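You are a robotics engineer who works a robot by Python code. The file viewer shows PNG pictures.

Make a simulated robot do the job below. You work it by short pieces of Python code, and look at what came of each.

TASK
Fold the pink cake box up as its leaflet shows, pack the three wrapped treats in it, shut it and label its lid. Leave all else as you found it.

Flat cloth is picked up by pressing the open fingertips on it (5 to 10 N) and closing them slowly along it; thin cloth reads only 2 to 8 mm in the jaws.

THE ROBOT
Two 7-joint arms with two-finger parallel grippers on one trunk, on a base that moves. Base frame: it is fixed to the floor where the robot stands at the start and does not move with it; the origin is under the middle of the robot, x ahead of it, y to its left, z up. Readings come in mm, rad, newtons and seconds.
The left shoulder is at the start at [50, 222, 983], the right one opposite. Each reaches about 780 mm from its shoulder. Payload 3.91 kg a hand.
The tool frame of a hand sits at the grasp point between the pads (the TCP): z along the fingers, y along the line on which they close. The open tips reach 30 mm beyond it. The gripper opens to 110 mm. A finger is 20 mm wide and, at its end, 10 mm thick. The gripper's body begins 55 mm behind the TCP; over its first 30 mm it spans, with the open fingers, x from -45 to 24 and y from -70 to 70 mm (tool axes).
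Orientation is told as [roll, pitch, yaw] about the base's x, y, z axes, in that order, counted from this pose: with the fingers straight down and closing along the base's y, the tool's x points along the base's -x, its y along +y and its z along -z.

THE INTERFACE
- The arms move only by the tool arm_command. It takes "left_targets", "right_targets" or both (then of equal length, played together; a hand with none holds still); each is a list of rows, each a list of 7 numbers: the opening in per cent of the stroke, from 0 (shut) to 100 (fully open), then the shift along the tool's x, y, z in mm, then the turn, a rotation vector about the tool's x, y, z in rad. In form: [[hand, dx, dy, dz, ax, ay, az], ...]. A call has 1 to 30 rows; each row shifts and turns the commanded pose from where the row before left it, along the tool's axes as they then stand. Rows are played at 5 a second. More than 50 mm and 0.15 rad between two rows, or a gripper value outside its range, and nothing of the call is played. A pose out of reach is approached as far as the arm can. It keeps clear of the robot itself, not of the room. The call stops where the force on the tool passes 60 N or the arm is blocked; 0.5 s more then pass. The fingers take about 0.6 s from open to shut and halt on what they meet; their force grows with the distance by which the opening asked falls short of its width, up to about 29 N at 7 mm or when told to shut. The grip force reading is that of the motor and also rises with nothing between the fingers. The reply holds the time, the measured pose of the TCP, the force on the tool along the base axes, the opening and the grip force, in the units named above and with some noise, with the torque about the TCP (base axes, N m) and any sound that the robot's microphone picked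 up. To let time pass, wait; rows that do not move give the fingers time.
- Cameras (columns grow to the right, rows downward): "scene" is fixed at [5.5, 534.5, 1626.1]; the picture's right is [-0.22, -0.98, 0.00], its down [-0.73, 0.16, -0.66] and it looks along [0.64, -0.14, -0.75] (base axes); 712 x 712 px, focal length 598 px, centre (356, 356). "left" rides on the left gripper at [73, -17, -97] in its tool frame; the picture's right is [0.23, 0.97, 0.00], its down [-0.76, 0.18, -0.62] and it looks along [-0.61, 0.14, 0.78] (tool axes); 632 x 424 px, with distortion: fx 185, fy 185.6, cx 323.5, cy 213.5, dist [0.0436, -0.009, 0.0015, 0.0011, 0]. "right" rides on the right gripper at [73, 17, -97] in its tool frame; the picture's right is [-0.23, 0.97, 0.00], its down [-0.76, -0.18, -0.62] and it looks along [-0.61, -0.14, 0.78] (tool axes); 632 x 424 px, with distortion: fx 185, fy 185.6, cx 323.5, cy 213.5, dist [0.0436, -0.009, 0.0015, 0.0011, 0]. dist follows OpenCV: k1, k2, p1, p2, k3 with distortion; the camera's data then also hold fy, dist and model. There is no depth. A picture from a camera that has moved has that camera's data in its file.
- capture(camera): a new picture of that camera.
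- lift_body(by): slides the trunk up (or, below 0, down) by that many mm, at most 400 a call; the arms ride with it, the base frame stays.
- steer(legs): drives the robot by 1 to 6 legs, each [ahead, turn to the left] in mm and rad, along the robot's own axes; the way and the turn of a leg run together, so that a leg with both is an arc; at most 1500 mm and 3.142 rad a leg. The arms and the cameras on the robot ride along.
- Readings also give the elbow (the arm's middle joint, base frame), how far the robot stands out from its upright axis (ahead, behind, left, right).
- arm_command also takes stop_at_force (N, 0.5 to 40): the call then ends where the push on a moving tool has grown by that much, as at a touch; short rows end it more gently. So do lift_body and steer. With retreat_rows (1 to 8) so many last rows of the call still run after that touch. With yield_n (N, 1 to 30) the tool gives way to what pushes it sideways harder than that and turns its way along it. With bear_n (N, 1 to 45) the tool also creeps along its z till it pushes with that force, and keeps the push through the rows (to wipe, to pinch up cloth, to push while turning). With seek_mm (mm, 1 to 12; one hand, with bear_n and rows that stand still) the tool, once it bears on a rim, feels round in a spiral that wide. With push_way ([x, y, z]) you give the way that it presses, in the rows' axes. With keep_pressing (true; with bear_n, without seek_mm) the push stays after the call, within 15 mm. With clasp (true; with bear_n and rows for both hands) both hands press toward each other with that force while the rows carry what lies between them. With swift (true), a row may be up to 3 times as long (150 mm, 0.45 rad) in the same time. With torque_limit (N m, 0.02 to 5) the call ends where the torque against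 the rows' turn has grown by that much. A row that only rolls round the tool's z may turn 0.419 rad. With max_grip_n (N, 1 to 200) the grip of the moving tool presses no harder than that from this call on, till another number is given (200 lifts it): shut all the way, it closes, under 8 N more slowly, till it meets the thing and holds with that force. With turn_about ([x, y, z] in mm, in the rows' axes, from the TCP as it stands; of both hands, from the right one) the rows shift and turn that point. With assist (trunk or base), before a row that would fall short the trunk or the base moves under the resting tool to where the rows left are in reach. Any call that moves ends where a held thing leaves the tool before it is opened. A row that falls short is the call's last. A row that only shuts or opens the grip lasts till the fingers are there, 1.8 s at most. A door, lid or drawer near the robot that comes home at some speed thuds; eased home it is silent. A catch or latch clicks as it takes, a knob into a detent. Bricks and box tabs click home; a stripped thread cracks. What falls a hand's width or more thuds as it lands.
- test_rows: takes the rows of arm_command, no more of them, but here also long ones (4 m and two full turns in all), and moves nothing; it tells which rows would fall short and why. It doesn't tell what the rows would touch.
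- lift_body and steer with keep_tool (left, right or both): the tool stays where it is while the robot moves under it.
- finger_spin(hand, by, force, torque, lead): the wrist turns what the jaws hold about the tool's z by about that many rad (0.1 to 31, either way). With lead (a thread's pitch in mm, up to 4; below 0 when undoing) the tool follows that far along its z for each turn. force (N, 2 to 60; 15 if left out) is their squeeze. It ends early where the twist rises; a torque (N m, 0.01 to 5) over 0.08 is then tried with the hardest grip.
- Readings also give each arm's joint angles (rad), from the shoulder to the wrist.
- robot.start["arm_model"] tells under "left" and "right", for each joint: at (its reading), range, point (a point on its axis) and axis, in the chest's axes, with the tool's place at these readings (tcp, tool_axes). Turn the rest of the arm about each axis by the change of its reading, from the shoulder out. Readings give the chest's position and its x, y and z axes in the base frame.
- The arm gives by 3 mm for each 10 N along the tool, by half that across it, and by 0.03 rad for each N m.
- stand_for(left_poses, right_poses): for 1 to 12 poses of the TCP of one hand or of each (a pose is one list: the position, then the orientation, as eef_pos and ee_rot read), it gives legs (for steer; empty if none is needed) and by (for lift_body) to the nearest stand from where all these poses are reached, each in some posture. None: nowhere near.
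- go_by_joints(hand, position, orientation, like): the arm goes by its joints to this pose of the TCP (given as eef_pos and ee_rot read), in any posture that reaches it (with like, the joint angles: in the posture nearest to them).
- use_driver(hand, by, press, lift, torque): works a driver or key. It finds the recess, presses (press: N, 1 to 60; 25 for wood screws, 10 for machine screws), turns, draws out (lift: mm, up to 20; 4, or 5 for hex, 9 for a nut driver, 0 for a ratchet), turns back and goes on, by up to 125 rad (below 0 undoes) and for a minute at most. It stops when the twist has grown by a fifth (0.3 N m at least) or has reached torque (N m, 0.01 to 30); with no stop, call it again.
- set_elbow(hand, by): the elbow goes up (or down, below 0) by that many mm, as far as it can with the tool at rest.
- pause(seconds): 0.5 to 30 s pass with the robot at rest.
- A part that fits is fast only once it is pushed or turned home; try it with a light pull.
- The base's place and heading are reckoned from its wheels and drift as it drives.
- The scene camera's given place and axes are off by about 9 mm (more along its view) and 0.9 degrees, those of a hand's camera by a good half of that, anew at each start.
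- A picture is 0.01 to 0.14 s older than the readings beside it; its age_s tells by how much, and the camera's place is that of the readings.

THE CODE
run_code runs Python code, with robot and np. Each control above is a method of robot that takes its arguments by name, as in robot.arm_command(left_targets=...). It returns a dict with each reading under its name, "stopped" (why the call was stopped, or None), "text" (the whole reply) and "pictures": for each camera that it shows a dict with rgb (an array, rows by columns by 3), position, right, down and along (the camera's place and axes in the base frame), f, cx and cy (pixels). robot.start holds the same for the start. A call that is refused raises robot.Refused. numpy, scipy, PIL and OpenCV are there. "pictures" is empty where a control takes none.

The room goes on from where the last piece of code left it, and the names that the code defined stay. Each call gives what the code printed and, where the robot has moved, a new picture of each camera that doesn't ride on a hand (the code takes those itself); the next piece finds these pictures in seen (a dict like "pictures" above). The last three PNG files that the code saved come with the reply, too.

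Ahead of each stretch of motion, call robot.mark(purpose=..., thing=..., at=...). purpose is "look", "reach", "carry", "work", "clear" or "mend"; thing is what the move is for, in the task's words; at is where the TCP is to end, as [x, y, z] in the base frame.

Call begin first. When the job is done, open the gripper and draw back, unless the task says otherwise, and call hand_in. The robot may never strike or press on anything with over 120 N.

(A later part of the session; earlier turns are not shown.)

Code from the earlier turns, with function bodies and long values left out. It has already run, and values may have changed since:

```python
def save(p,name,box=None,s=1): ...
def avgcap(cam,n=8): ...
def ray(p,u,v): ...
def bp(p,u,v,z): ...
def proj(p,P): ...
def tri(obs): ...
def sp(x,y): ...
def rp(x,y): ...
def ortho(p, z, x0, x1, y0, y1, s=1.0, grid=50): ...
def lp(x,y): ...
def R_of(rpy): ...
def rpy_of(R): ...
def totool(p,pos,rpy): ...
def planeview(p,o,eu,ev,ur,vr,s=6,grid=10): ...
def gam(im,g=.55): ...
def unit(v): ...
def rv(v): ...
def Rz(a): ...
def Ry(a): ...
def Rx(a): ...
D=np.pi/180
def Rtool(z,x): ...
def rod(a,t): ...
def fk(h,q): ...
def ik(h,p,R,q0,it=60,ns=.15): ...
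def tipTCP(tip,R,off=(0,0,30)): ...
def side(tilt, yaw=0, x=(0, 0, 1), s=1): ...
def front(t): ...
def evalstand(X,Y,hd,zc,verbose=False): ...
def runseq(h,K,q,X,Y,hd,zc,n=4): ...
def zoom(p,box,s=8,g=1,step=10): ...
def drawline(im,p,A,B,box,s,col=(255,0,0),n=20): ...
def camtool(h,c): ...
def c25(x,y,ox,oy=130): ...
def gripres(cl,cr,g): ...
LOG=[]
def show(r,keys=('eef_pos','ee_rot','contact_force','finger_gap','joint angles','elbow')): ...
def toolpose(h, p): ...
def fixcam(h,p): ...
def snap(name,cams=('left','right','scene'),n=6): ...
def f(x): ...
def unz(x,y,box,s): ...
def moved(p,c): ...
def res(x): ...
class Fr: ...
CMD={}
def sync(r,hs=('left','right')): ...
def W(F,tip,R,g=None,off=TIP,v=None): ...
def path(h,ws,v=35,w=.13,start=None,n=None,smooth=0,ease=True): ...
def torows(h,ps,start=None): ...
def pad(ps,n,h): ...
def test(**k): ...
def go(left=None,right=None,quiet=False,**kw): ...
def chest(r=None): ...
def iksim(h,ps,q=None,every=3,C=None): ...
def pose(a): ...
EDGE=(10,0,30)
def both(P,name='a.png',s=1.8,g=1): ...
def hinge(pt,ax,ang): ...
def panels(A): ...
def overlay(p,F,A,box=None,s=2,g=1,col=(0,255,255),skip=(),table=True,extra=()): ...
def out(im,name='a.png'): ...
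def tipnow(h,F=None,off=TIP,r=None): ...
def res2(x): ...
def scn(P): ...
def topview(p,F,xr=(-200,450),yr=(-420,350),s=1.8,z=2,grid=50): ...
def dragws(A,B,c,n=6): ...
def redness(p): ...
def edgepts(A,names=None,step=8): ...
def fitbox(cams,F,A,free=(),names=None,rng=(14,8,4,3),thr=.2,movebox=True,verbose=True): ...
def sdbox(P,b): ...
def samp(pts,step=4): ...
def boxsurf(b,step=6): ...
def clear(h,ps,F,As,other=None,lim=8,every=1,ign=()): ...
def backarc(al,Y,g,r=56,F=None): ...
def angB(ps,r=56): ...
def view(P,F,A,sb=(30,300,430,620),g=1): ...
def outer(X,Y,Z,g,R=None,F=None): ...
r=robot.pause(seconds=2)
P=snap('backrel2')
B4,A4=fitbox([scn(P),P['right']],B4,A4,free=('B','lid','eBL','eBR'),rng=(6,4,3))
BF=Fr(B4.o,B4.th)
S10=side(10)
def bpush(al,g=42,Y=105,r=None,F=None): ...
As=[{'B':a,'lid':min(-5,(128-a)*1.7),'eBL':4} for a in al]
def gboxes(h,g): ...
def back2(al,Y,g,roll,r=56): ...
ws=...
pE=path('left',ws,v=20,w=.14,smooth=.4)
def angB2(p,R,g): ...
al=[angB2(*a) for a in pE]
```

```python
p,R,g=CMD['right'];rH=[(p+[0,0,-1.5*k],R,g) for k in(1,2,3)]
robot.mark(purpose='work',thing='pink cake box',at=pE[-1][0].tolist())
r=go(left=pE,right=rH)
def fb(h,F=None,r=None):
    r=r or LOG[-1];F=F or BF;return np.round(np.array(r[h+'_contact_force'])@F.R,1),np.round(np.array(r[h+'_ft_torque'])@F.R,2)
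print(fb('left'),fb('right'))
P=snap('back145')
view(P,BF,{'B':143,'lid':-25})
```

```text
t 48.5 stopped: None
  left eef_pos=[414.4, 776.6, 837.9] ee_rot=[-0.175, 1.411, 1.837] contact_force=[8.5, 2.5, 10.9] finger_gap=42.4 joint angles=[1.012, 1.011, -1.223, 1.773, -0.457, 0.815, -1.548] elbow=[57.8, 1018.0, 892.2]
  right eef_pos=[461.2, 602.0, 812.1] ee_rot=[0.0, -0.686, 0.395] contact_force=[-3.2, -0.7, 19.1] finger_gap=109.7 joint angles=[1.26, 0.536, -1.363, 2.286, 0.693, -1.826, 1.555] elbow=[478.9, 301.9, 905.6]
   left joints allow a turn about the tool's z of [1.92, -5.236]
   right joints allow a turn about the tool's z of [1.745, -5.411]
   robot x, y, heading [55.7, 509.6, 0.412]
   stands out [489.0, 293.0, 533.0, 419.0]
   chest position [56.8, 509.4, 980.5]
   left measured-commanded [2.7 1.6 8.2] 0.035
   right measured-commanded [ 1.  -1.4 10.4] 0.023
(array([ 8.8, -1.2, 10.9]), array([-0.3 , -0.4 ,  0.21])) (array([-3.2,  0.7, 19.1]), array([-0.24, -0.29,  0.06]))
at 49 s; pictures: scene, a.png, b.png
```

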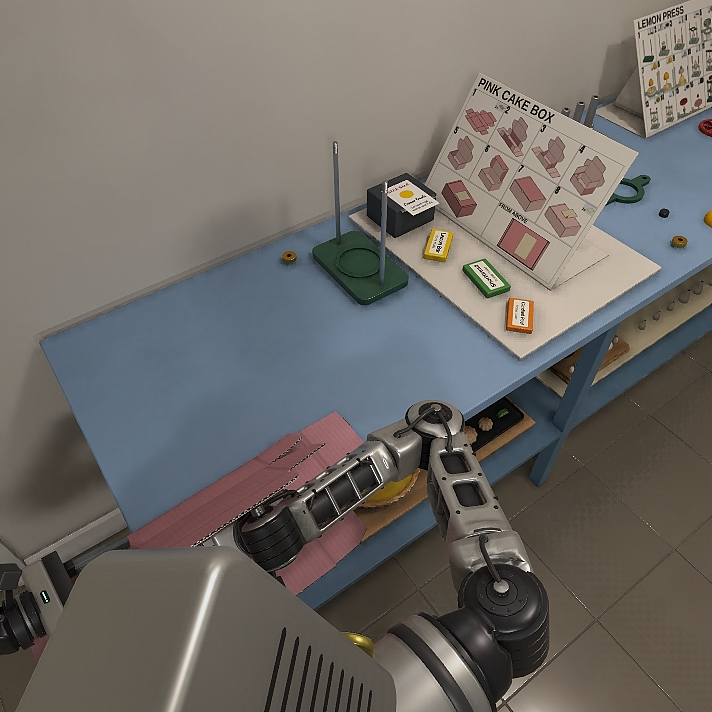

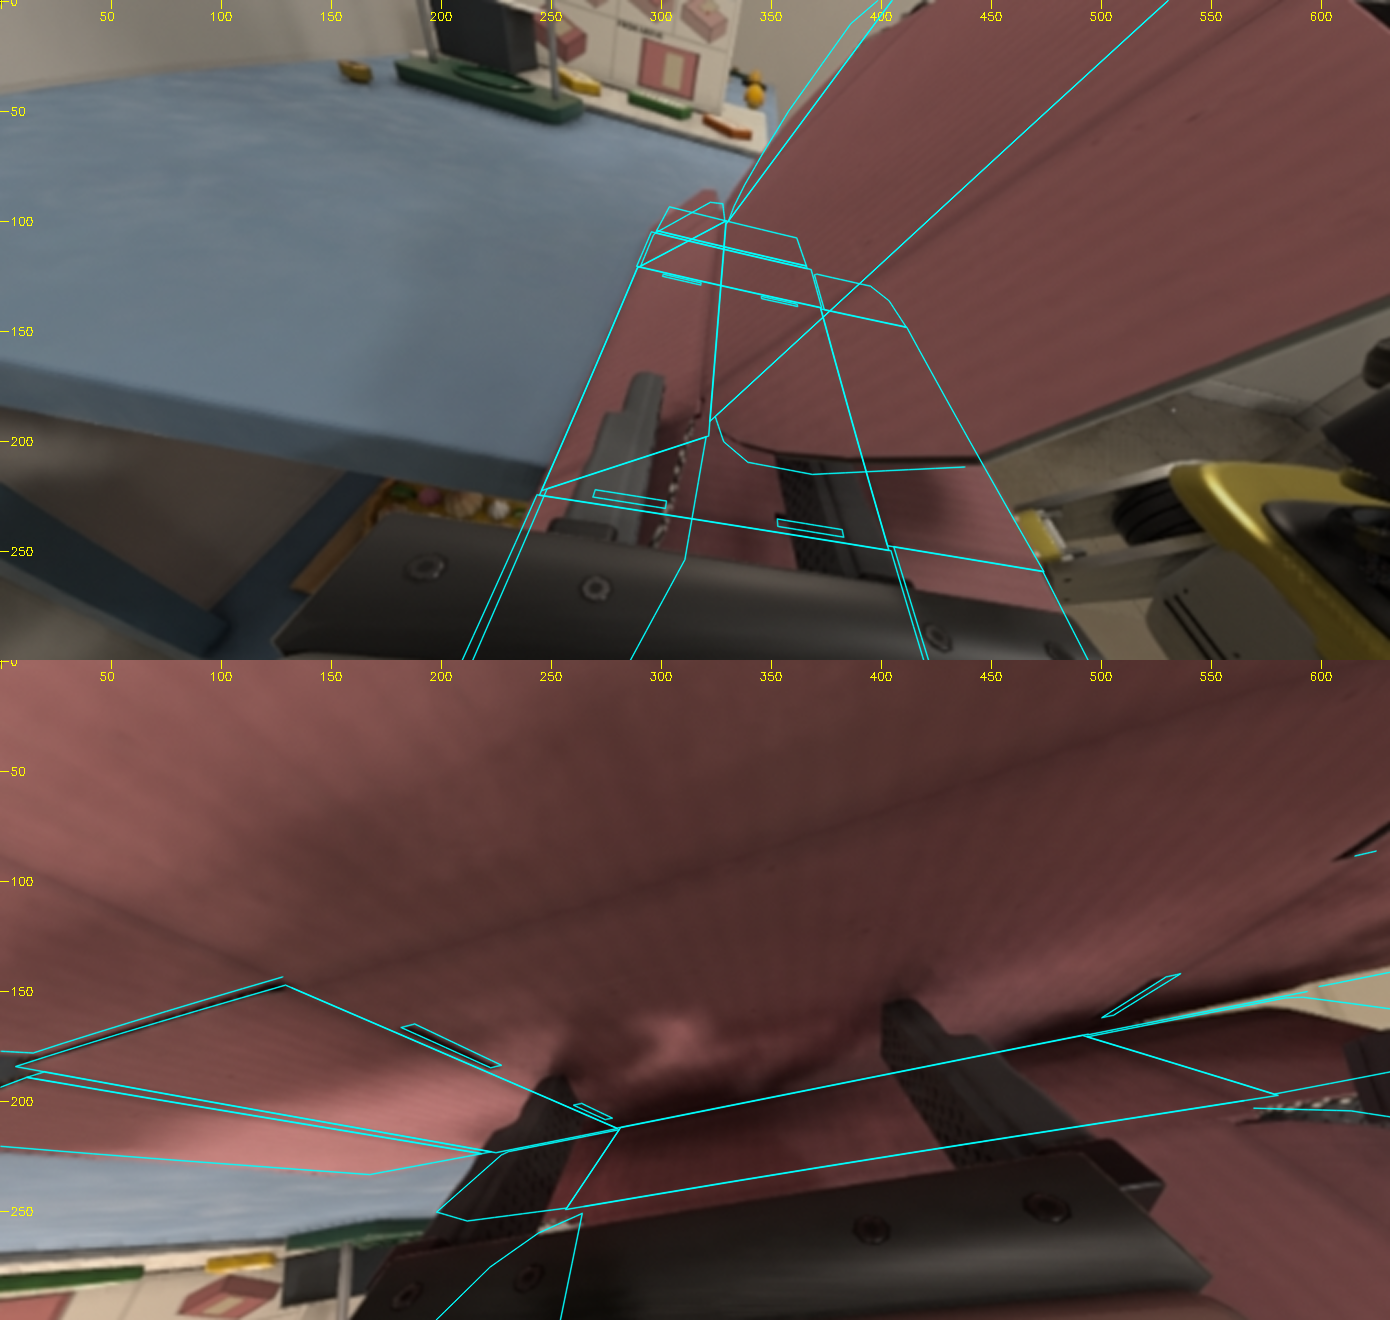

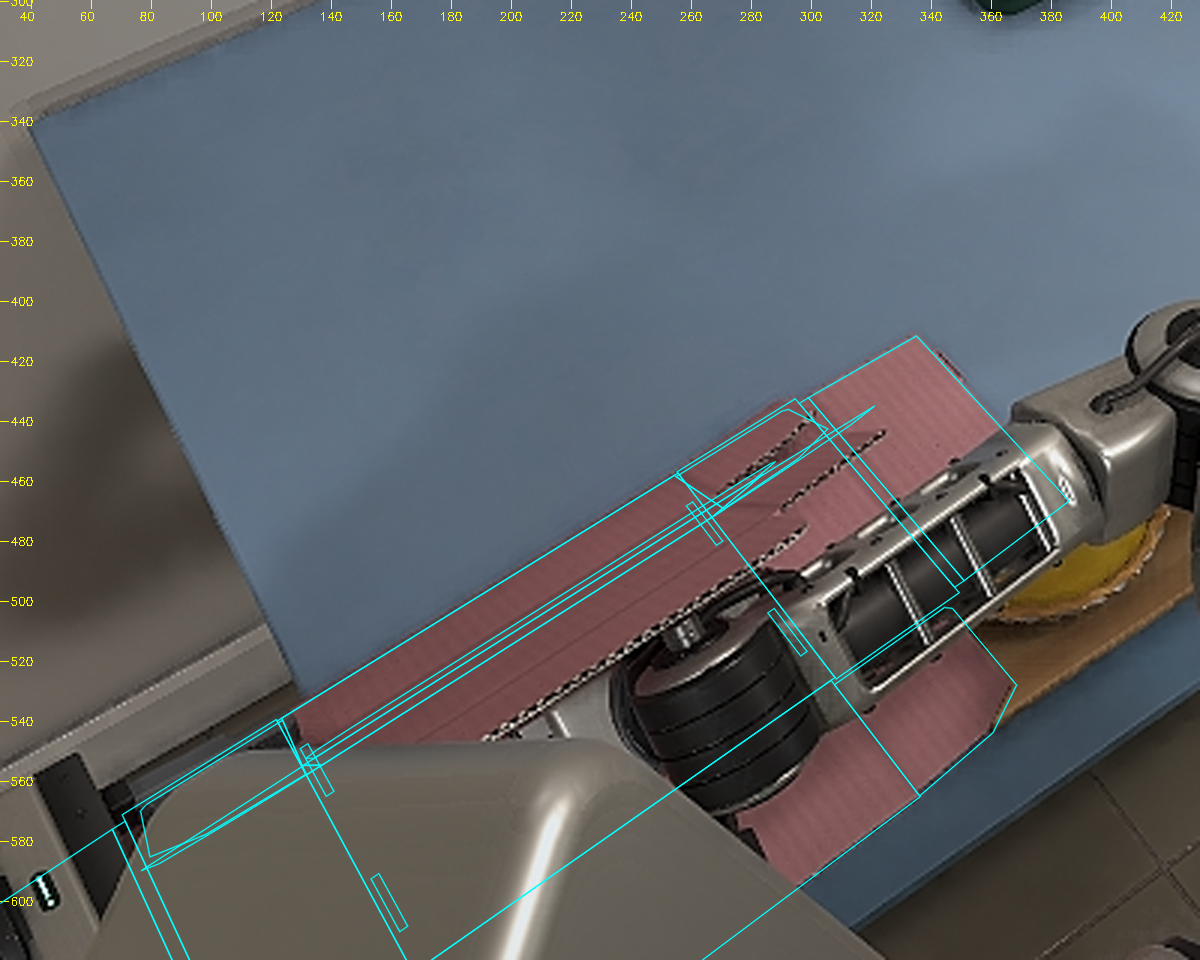

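```python
ws=[bpush(125,40,108),bpush(100,45,112),outer(100,122,58,55,side(6),BF),outer(112,152,52,70,side(6),BF)]
pD=path('left',ws,v=18,smooth=.5)
robot.mark(purpose='work',thing='pink cake box',at=pD[-1][0].tolist())
r=go(left=pD,quiet=True);print(fb('left'),fb('right'))
P=snap('backrel3')
B4,A4=fitbox([scn(P),P['right']],BF,{'B':75},free=('B','lid'),rng=(30,20,14,8,4,3))
view(P,B4,A4,sb=(0,260,400,620))
```

```text
left measured-commanded [ 0.3  0.6 -0.9] 0.006
(array([-0.3, -0.3,  0.6]), array([-0.04, -0.01,  0.  ])) (array([-3.7,  0. , 19.9]), array([-0.21, -0.11,  0.09]))
fit [-3.7 -1.5  0. ] 2.13 {'B': np.float64(60.9), 'lid': np.float64(-2.8)} [164, 10] 0.34
at 51 s; pictures: scene, a.png, b.png
```

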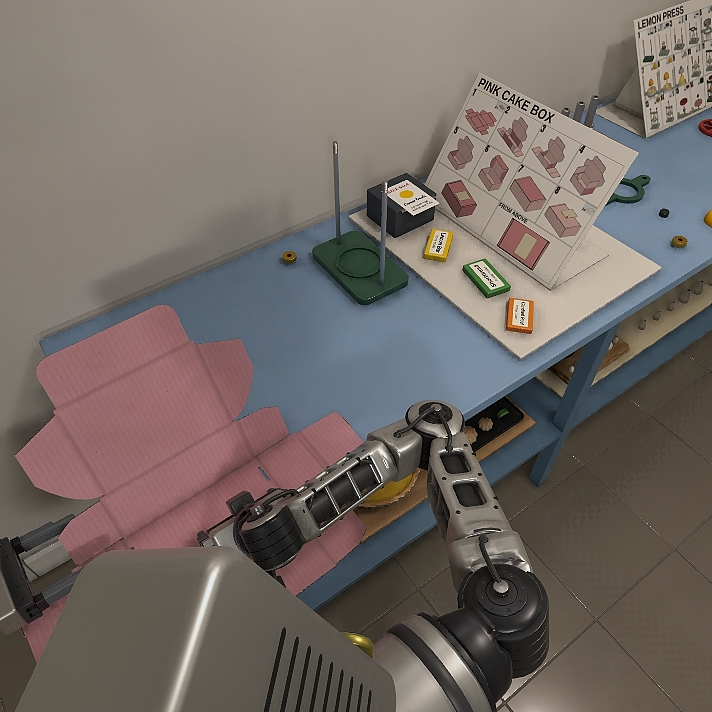

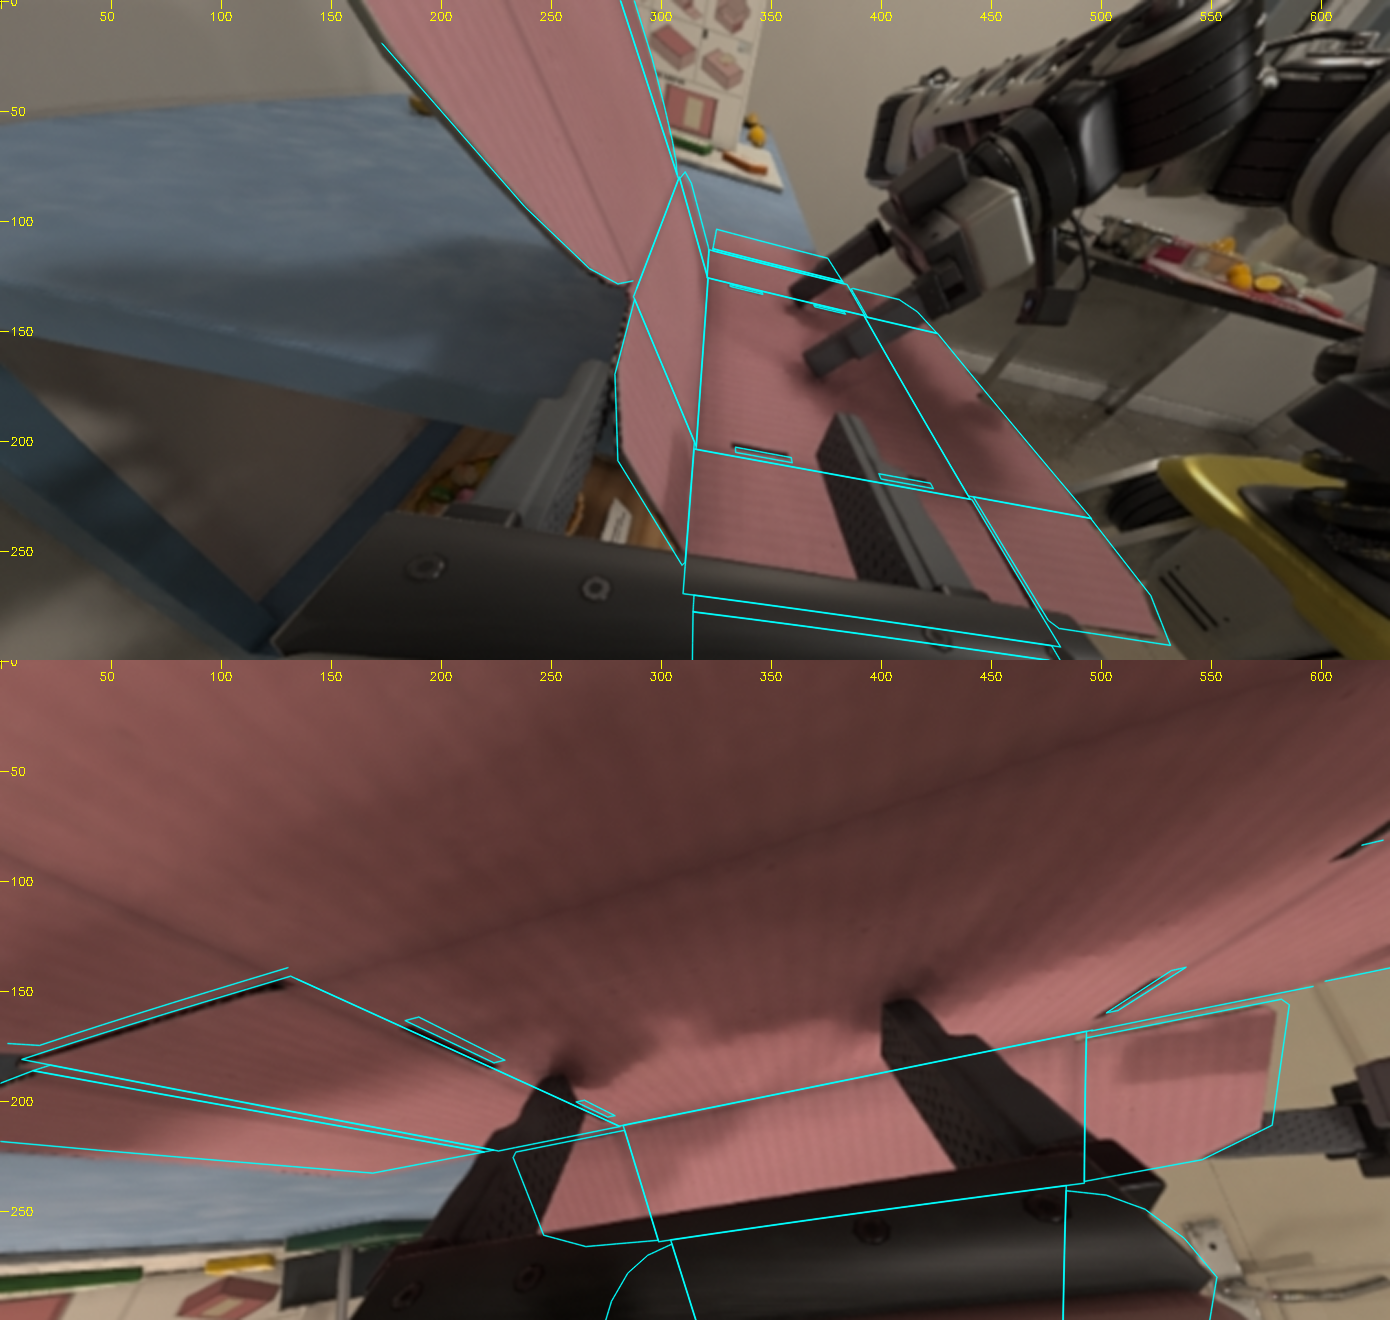

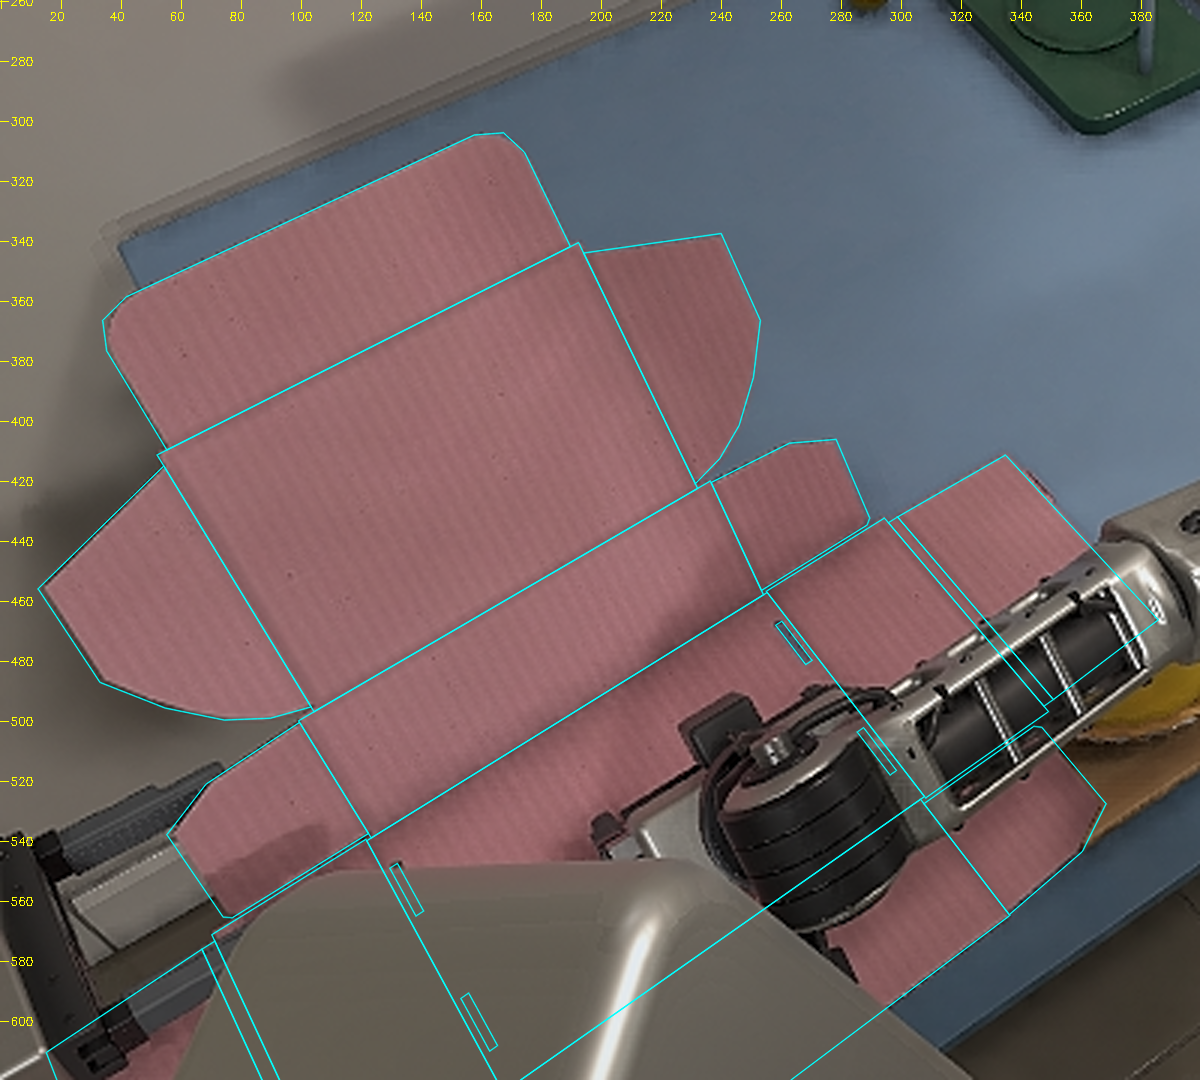

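```python
BF=Fr(B4.o,B4.th)
def touch(c,n,R,g=0,F=None,gap=0,finger=None,v=None):
    # c: point on the panel's mid plane, n: its normal toward the finger; the fingertip's face centre is set off along n until it just touches
    n=unit(n);w=g*.55
    if finger is None: cs=[(x,y,30) for x in(-10,10) for y in(-w-10,w+10)];o=np.array([0,0,30.])
    else: cs=[(x,finger*y,30) for x in(-10,10) for y in(w,w+10)];o=np.array([0,finger*(w+5),30.])
    d=max(-(R@(np.array(k,float)-o))@n for k in cs)
    return W(F or BF,np.array(c,float)+n*(d+1.15+gap),R,g,o,v)
def fwall(al,r=55,Y=102,tilt=None,yaw=8,gap=0,v=None):
    a=al*D;tilt=np.interp(al,[0,60,100,170],[3,8,12,30]) if tilt is None else tilt
    return touch((-76-r*np.cos(a),Y,1+r*np.sin(a)),(-np.sin(a),0,-np.cos(a)),side(tilt,yaw),0,gap=gap,v=v)
wsL=[outer(100,200,62,45,side(8),BF),W(BF,(-20,200,70),side(8,4),0),W(BF,(-150,175,45),side(6,8),0),W(BF,(-176,150,5),side(3,8),0),W(BF,(-165,125,-28),side(3,8),0),fwall(0,gap=12)]
pL1=path('left',wsL,v=36,smooth=.6)
wsR=[W(BF,(-8,-42,12),front(32),100,EDGE),W(BF,(12,-42,16),front(4),100,EDGE),W(BF,(13,-42,-5),front(0),100,EDGE,v=8)]
pR1=path('right',wsR,v=25,w=.1,smooth=.5);print(len(pL1),len(pR1))
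A={'B':61,'lid':-3}
clear('left',pL1,BF,A,other=pR1,lim=8)
als=list(range(0,171,10))
pL2=[pose(fwall(a)) for a in als]
clear('left',pL2,BF,[dict(A,F=a) for a in als],other=pR1[-1:],lim=6,ign=('F',))
clear('right',pR1[-1:]*4,BF,[dict(A,F=a) for a in(90,120,150,170)],lim=15,ign=('base',))
test(left=pL1+pL2,right=pR1)
```

```text
13 10
0 [ 74. 169.  56.] {'f-:eBL': -2.4}
12 [-131.  102.  -22.] {'f+:eFL': 5.3, 'f-:eFL': 4.7, 'rail:eFL': -1.9}
0 [-131.  102.  -10.] {'f+:eFL': -3.5, 'f-:eFL': -5.9, 'rail:eFL': -1.3}
1 [-132.  102.   -2.] {'f+:eFL': -0.9, 'f-:eFL': -5.3, 'rail:eFL': -1.2}
2 [-132.  102.    7.] {'f+:eFL': 1.8, 'f-:eFL': -5.1, 'rail:eFL': -1.0}
3 [-131.  102.   16.] {'f+:eFL': 4.3, 'f-:eFL': -4.2, 'rail:eFL': -0.8}
4 [-128.  102.   25.] {'f-:eFL': -3.4, 'rail:eFL': -0.4}
5 [-123.  102.   33.] {'f-:eFL': -2.0, 'rail:eFL': 0.0}
6 [-116.  102.   41.] {'f-:eFL': -1.7, 'rail:eFL': 0.5}
7 [-108.  102.   48.] {'f-:eFL': -1.2, 'rail:eFL': 1.0}
8 [-98. 102.  53.] {'f-:eFL': -1.0, 'rail:eFL': 1.5}
9 [-87. 102.  56.] {'f-:eFL': -0.3, 'rail:eFL': 2.0, 'bump:eFL': 4.5}
10 [-79. 102.  57.] {'f-:eFL': 0.7, 'rail:eFL': 2.9, 'bump:eFL': 4.7}
11 [-70. 102.  57.] {'f-:eFL': 2.0, 'rail:eFL': 4.5, 'bump:eFL': 5.8}
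12 [-61. 102.  56.] {'f-:eFL': 2.6}
13 [-52. 102.  52.] {'f-:eFL': 2.5}
14 [-43. 102.  47.] {'f-:eFL': 3.2}
15 [-35. 102.  40.] {'f-:eFL': 2.9}
16 [-29. 102.  32.] {'f-:eFL': 3.3}
17 [-24. 102.  22.] {'f+:eFL': 5.4, 'f-:eFL': 3.2}
0 [ 23. -42.  -5.] {'f+:table': -5.0, 'f-:oR': 8.7, 'f-:table': -5.0}
1 [ 23. -42.  -5.] {'f+:table': -5.0, 'f-:oR': 8.7, 'f-:table': -5.0}
2 [ 23. -42.  -5.] {'f+:table': -5.0, 'f-:oR': 8.7, 'f-:table': -5.0}
3 [ 23. -42.  -5.] {'f+:F': 13.2, 'f+:table': -5.0, 'f-:F': 13.2, 'f-:oR': 8.7, 'f-:table': -5.0}
test: every row is in reach
at 51 s; pictures: scene
```

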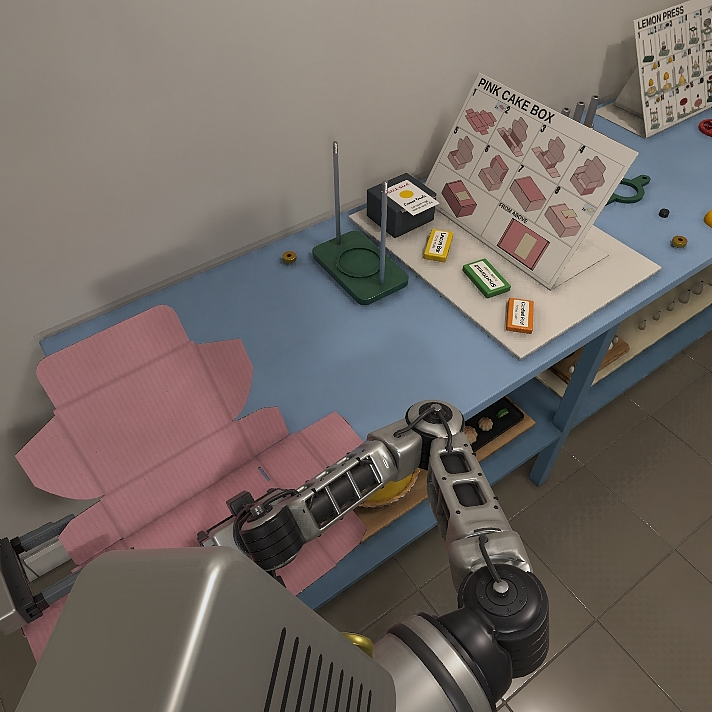

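```python
def fwall(al,r=55,gap=0,v=None):
    a=al*D;tilt=np.interp(al,[0,60,100,170],[-1,5,12,30]);Y=np.interp(al,[0,110,170],[106,105,92])
    return touch((-76-r*np.cos(a),Y,1+r*np.sin(a)),(-np.sin(a),0,-np.cos(a)),side(tilt,12),0,gap=gap,v=v)
wsL=[outer(116,180,54,66,side(6),BF),outer(110,206,60,55,side(8),BF),W(BF,(-20,205,70),side(8,5),0),W(BF,(-150,175,45),side(5,10),0),W(BF,(-178,150,5),side(1,12),0),W(BF,(-165,125,-28),side(-1,12),0),fwall(0,gap=12)]
pL1=path('left',wsL,v=36,smooth=.5)
clear('left',pL1,BF,A,other=pR1,lim=6)
pL2=[pose(fwall(a)) for a in als]
clear('left',pL2,BF,[dict(A,F=a) for a in als],other=pR1[-1:],lim=2,ign=('F',))
robot.mark(purpose='reach',thing='pink cake box',at=pL1[-1][0].tolist())
r=go(left=pL1,right=pR1);print(fb('left'),fb('right'),tipnow('right',BF))
P=snap('front0')
B4,A4=fitbox([scn(P)],BF,A,free=('B','lid'),rng=(8,4,3))
view(P,B4,A4,sb=(0,260,400,620))
```

```text
0 [ 77. 168.  53.] {'f-:eBL': 3.3}
13 [-131.  106.  -22.] {'rail:eFL': 4.2}
0 [-131.  106.  -10.] {'f+:eFL': 0.3, 'f-:eFL': -1.5}
1 [-132.  106.   -2.] {'f-:eFL': -0.9}
2 [-132.  106.    7.] {'f-:eFL': 0.1}
3 [-131.  106.   16.] {'f-:eFL': 0.3}
4 [-128.  106.   25.] {'f-:eFL': -0.0}
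5 [-123.  106.   33.] {'f-:eFL': 0.0}
6 [-116.  105.   41.] {'f-:eFL': 0.3}
7 [-108.  105.   48.] {'f-:eFL': 0.8}
8 [-98. 105.  53.] {'f-:eFL': 0.9}
9 [-87. 105.  56.] {'f-:eFL': 1.6}
10 [-78. 105.  57.] {'f-:eFL': 1.4}
11 [-70. 105.  57.] {'f-:eFL': 1.8}
t 55.2 stopped: None
  left eef_pos=[281.8, 716.8, 758.7] ee_rot=[-2.931, 1.553, -0.72] contact_force=[0.1, 0.5, 0.0] finger_gap=0.2 joint angles=[0.572, 1.265, -1.412, 2.18, 0.26, 0.539, -2.642] elbow=[-41.8, 1012.1, 893.7]
  right eef_pos=[501.6, 620.1, 812.8] ee_rot=[0.0, -0.002, 0.427] contact_force=[-0.5, -0.6, 9.7] finger_gap=109.7 joint angles=[1.422, 0.438, -1.309, 1.651, 1.449, -1.777, 1.168] elbow=[489.6, 335.5, 944.5]
   left joints allow a turn about the tool's z of [1.571, -6.109]
   right joints allow a turn about the tool's z of [1.92, -4.189]
   robot x, y, heading [55.6, 509.6, 0.412]
   stands out [495.0, 293.0, 564.0, 396.0]
   chest position [57.4, 509.3, 982.4]
   left measured-commanded [ 1.2  0.5 -0. ] 0.006
   right measured-commanded [ 1.8 -1.   6.4] 0.002
(array([0.3, 0.4, 0. ]), array([-0.01, -0.02,  0.01])) (array([-0.7, -0.3,  9.7]), array([-0.2 ,  0.07,  0.01])) [ 24.27965132 -43.69430223   1.40006   ]
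fit [-3.4 -1.9  0. ] 2.65 {'B': np.float64(62.4), 'lid': np.float64(-15.2)} [164] 0.37
at 55 s; pictures: scene, a.png, b.png
```

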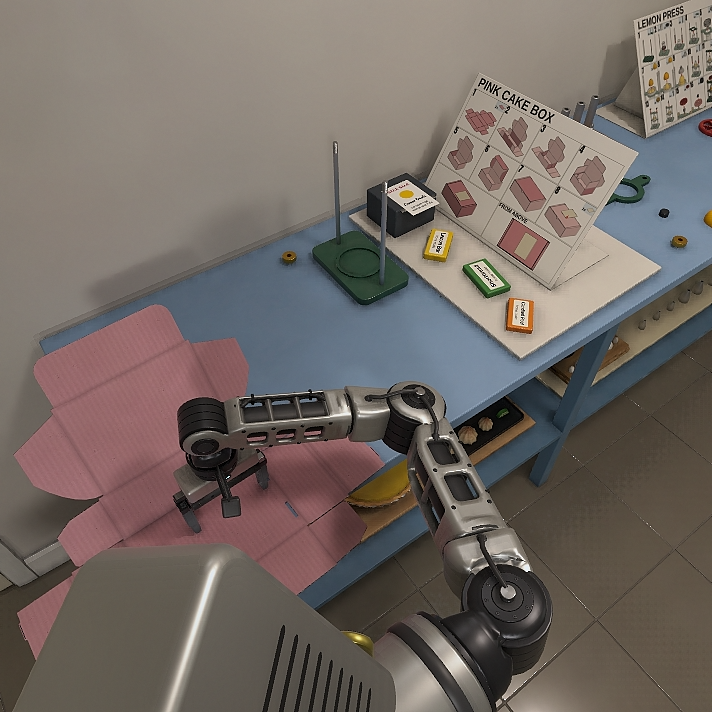

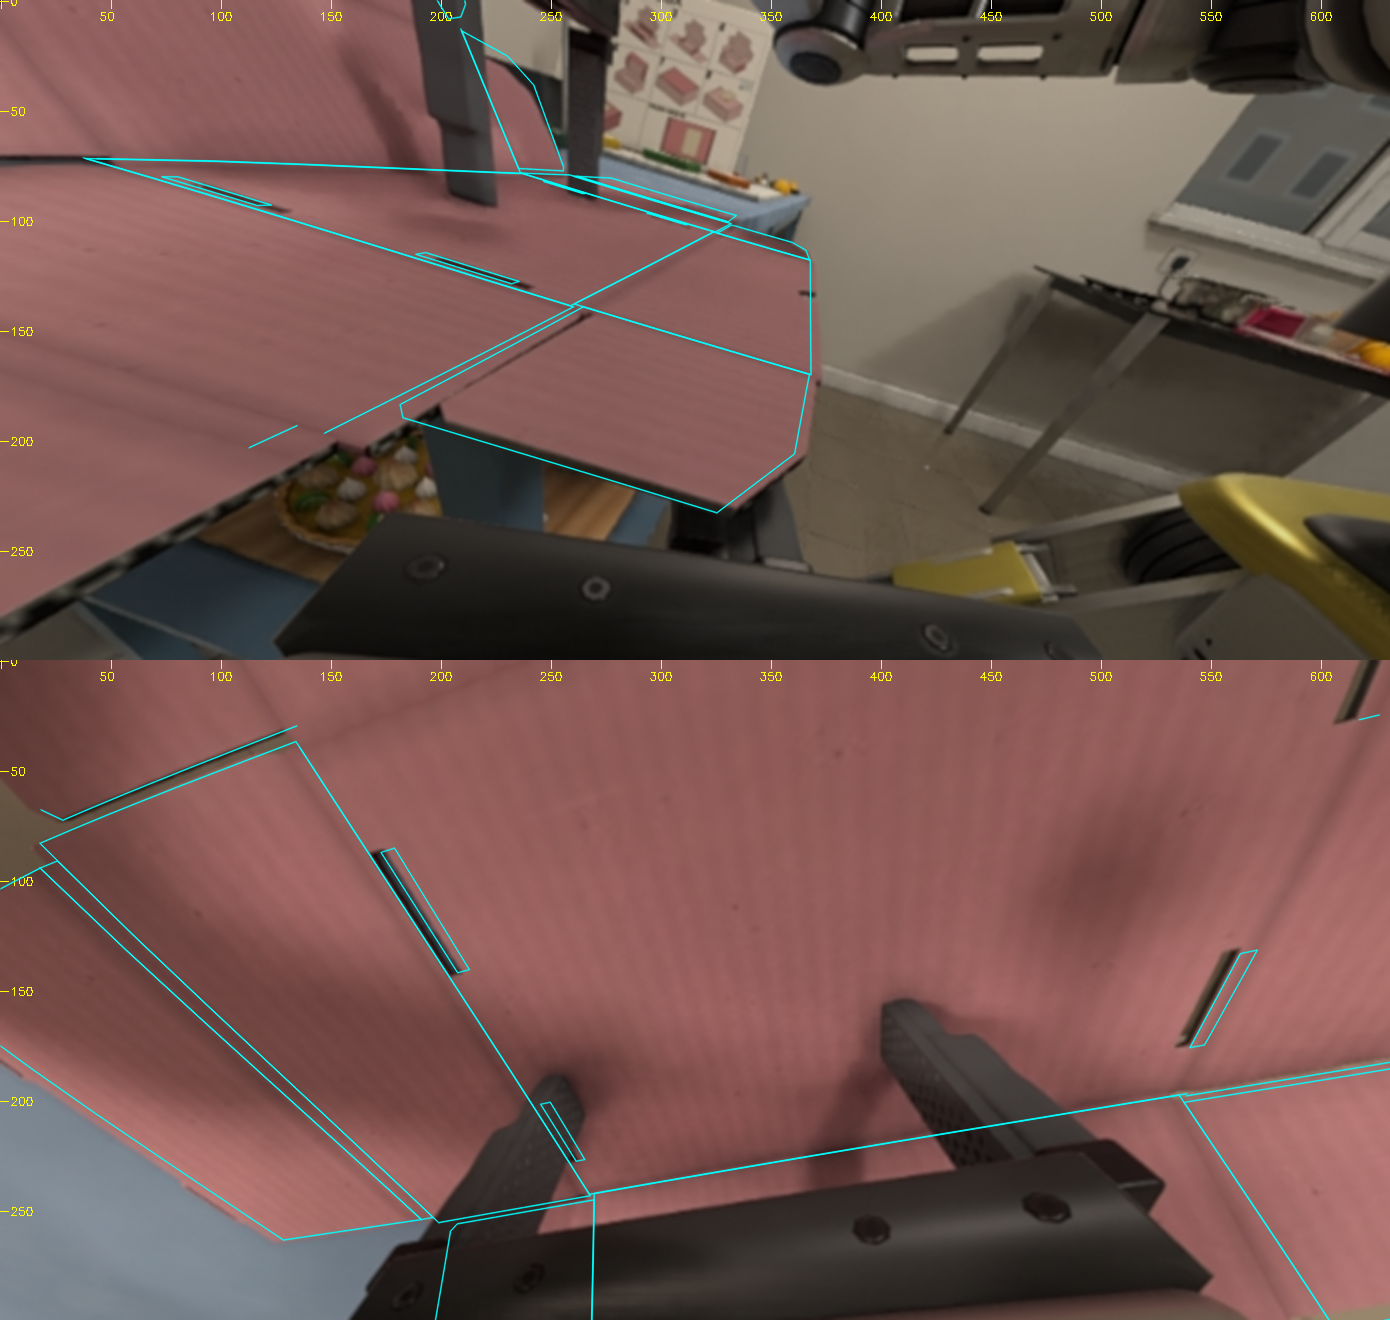

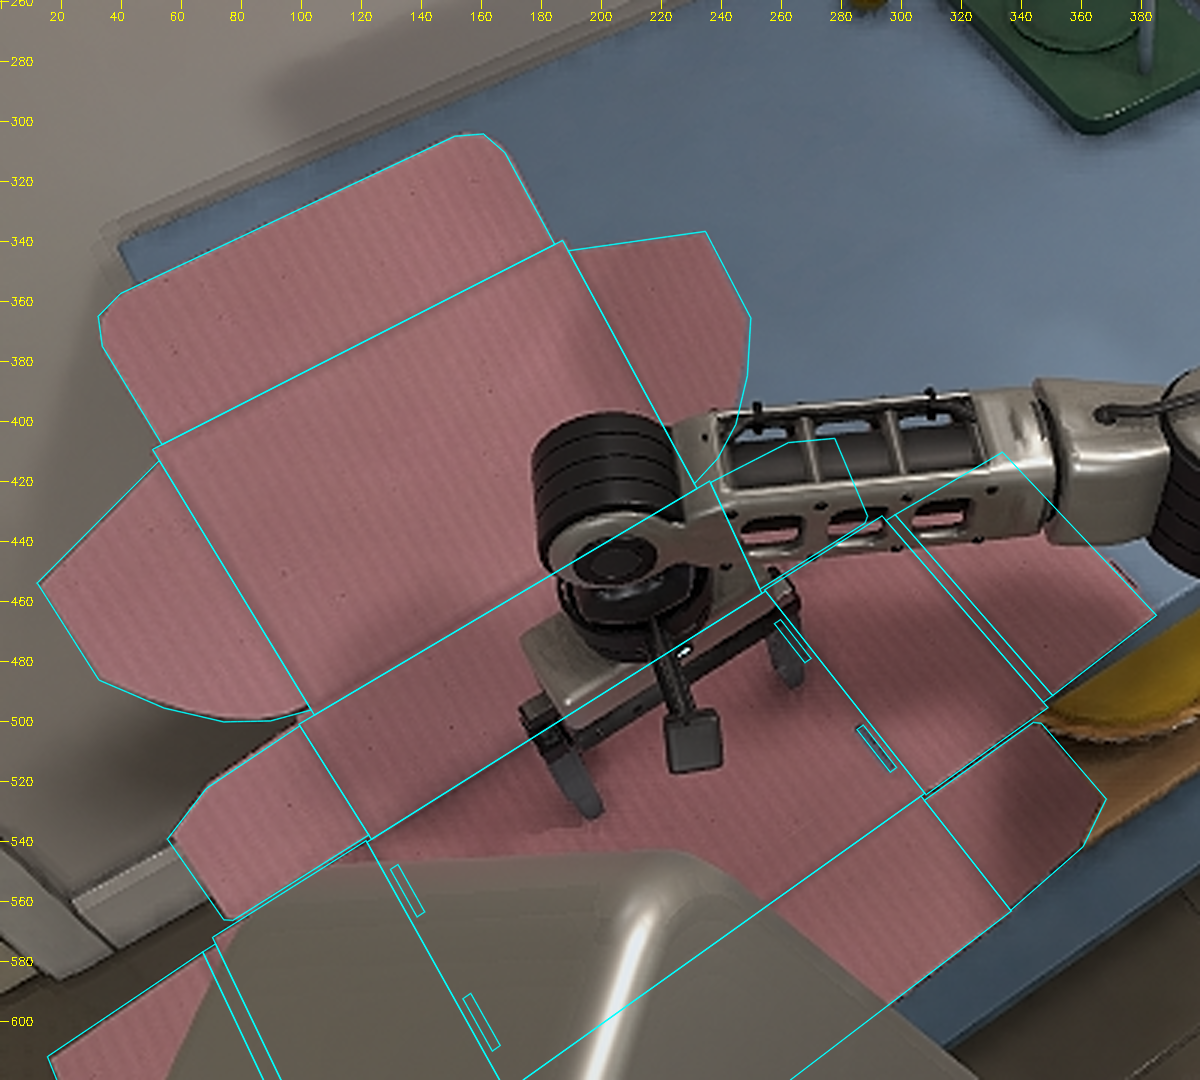

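```python
BF=Fr(BF.p((-1,-2,0)),BF.th)
p,R,g=CMD['right'];rH=[(p+[0,0,-2.2*k],R,g) for k in(1,2,3)]
pL2=path('left',[fwall(0,v=8)]+[fwall(a) for a in range(10,131,10)],v=14,smooth=.3)
robot.mark(purpose='work',thing='pink cake box',at=pose(fwall(170))[0].tolist())
r=go(left=pL2,right=rH,quiet=True);print(fb('left'),fb('right'))
f0=np.linalg.norm(r['left_contact_force'])
if f0<9:
    r=go(left=path('left',[fwall(a) for a in(140,150,160,170,174)],v=6,ease=False),stop_at_force=9);print(fb('left'),fb('right'))
t=tipnow('left',BF);print(t)
P=snap('front170')
view(P,BF,dict(A4,F=165),sb=(0,260,400,620))
```

```text
left measured-commanded [-2.8  0.9  0.5] 0.005
   right measured-commanded [ 2.8  0.5 13.6] 0.015
(array([-3.3,  2.3,  0.1]), array([ 0.04,  0.06, -0.06])) (array([ 1. , -0.2, 23.2]), array([-0.34,  0.1 , -0.4 ]))
t 59.6 stopped: stopped in row 5 (left hand): the force on the tool changed by as much as was asked; the commanded pose now lies on the row's line, as far along as the tool got
  left eef_pos=[369.2, 741.8, 840.6] ee_rot=[-0.005, 1.136, 2.199] contact_force=[-1.3, -0.2, 2.6] finger_gap=0.2 joint angles=[1.74, 1.162, -2.002, 2.215, -0.721, 0.328, -1.068] elbow=[31.7, 1032.1, 999.8]
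  right eef_pos=[502.9, 620.4, 812.1] ee_rot=[0.0, -0.011, 0.413] contact_force=[1.5, 0.3, 2.7] finger_gap=109.8 joint angles=[1.419, 0.436, -1.309, 1.651, 1.436, -1.772, 1.182] elbow=[488.1, 336.9, 948.0]
   left joints allow a turn about the tool's z of [2.269, -5.061]
   robot x, y, heading [55.7, 509.6, 0.412]
   stands out [497.0, 293.0, 555.0, 396.0]
   chest position [57.2, 509.1, 984.1]
   stopped in row 5 (left hand) the force on the tool changed by as much as was asked; the commanded pose now lies on the row's line, as far along as the tool got
   left measured-commanded [0. 0. 0.] 0.0
(array([-1.3,  0.4,  2.6]), array([-0.03,  0.01, -0.06])) (array([ 1.5, -0.3,  2.7]), array([ 0.03, -0.01, -0.05]))
[-39.38651422  97.24440364  46.56338733]
at 60 s; pictures: scene, a.png, b.png
```

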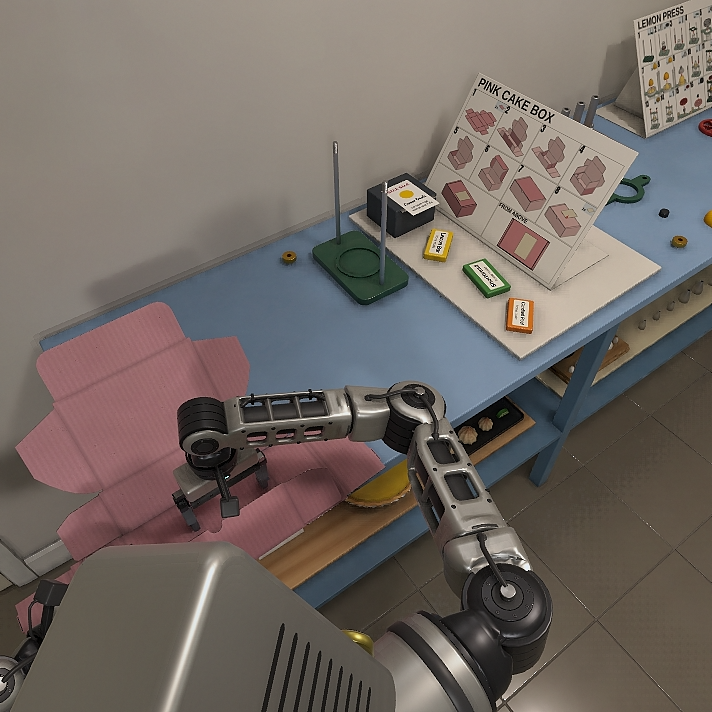

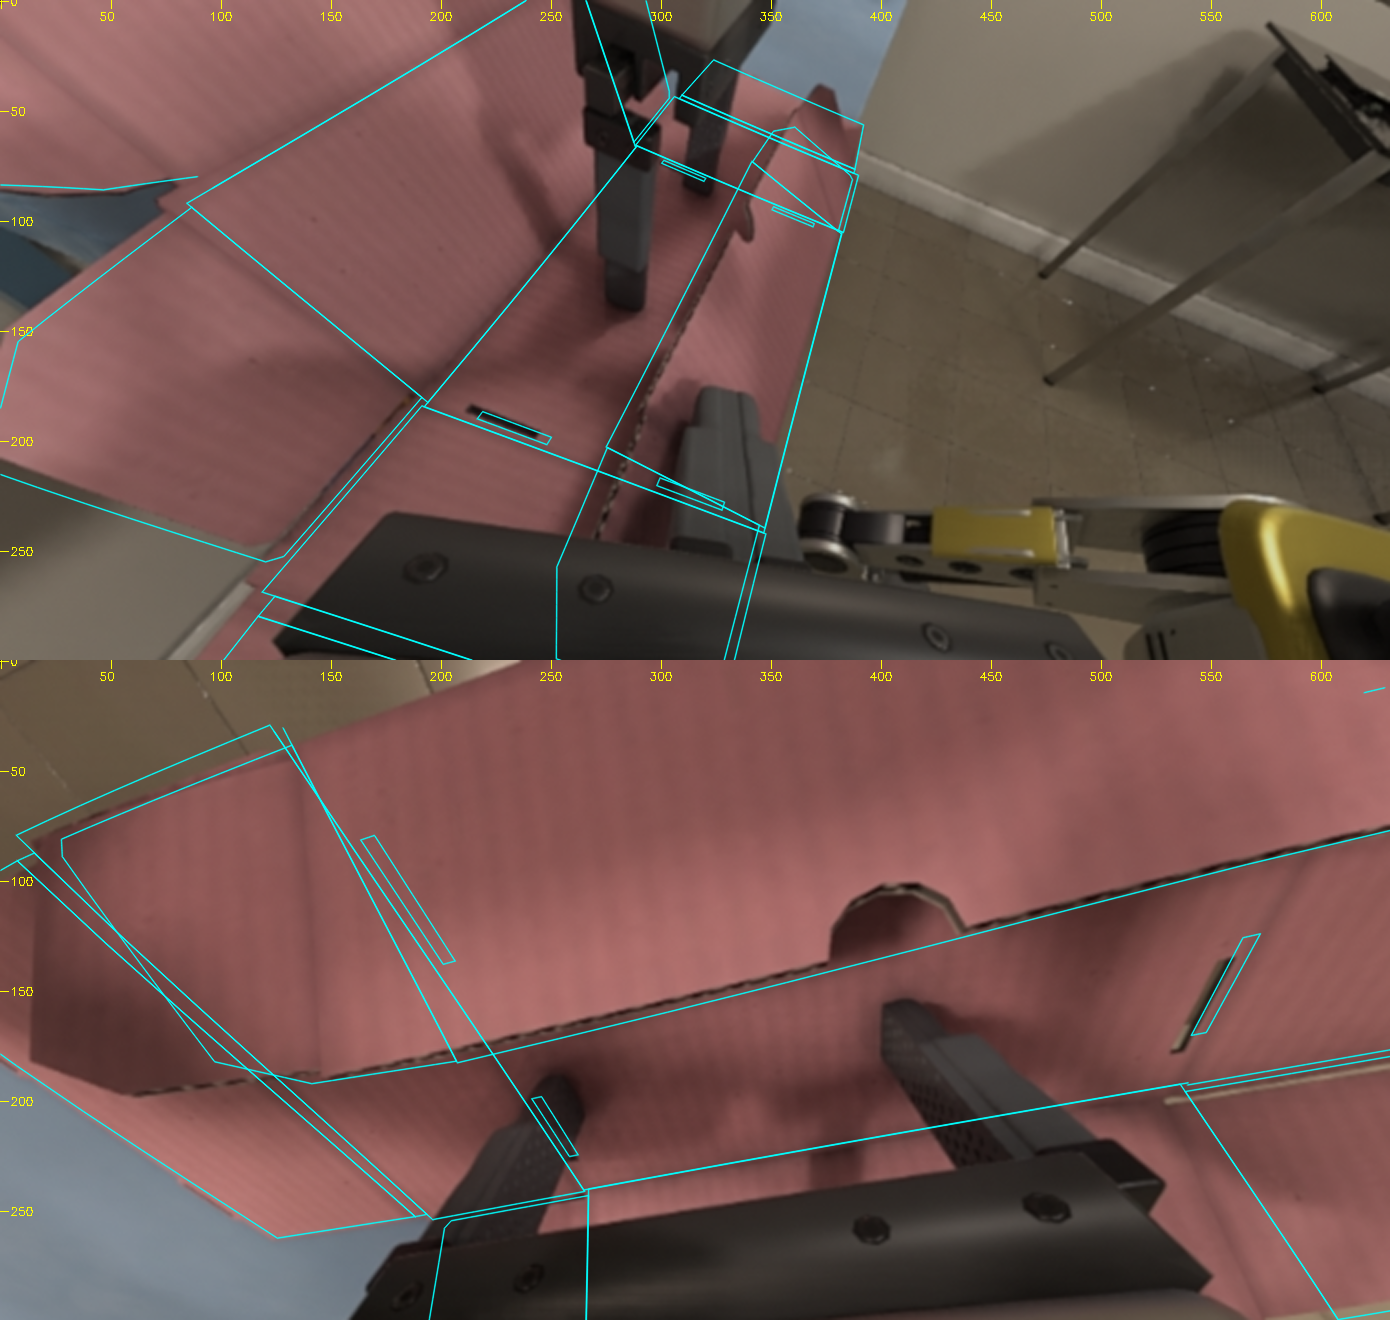

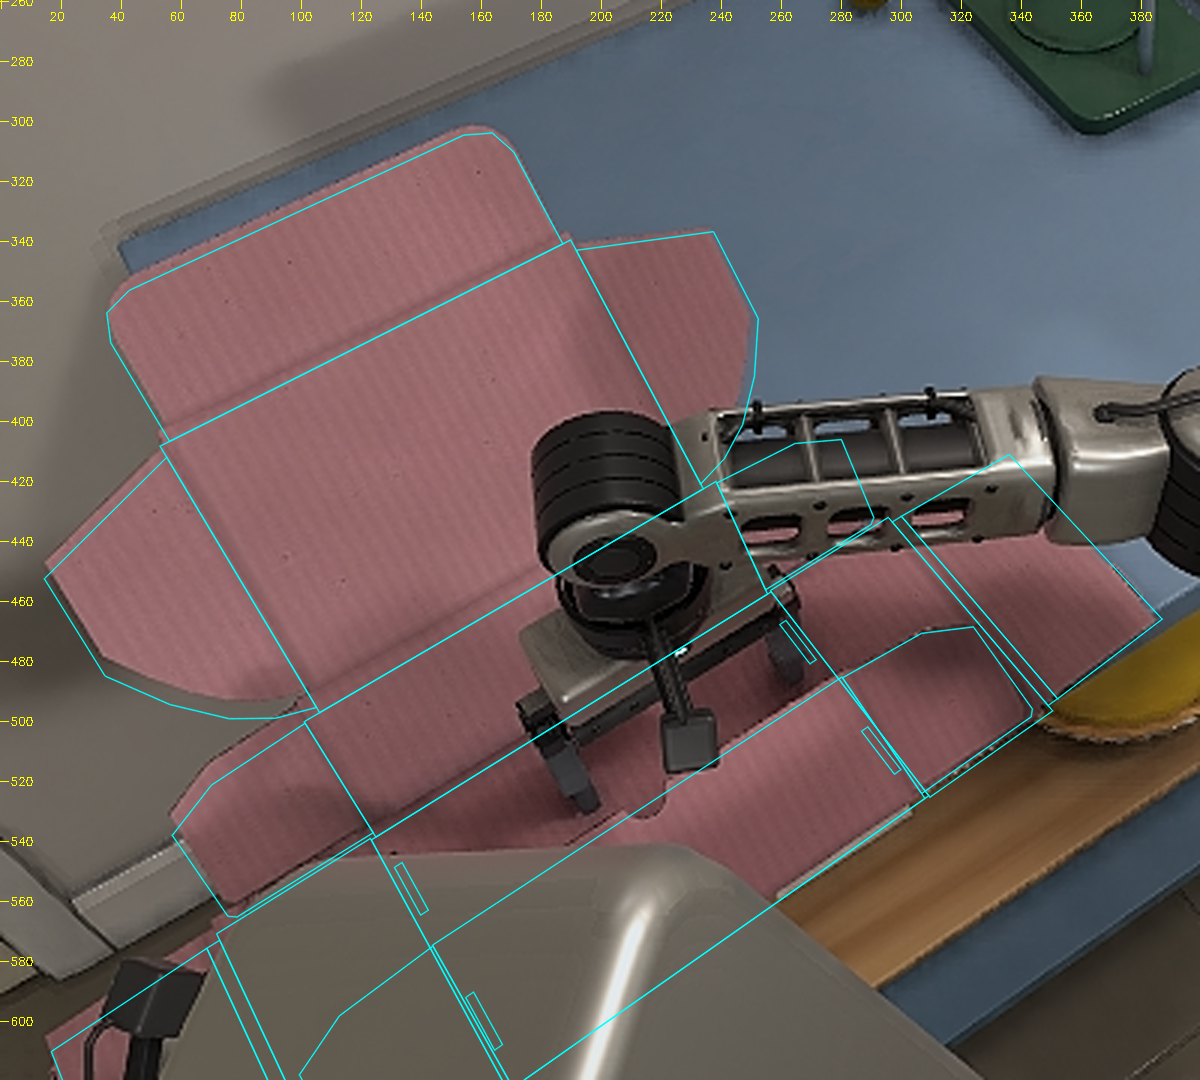

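```python
sync(LOG[-1],['right'])
for i in range(2):
    r=robot.pause(seconds=2.5);LOG.append(r);print(r['t'],np.round(np.array(r['left_mean force'])@BF.R,2),np.round(np.array(r['right_mean force'])@BF.R,2))
P2=snap('front170b')
B4,A4=fitbox([scn(P)],BF,dict(A4,F=139),free=('B','lid','F'),rng=(8,4,3))
B4,A4=fitbox([scn(P2)],B4,A4,free=('B','lid','F'),rng=(8,4,3))
out(np.hstack([zoom(P['left'],(0,0,316,240),2.4),zoom(P2['left'],(0,0,316,240),2.4)]))
```

```text
62.1 [-1.77  1.25  3.69] [ 1.12 -0.52  2.84]
64.7 [-1.5   1.05  3.77] [ 1.32 -0.69  3.15]
fit [-1.4 -1.5  0. ] 1.27 {'B': np.float64(50.7), 'lid': np.float64(-1.0), 'F': np.float64(135.0)} [145] 0.29
fit [-1.2 -1.9  0. ] 1.29 {'B': np.float64(50.6), 'lid': np.float64(-0.7), 'F': np.float64(134.2)} [142] 0.3
at 65 s; pictures: scene, a.png
```

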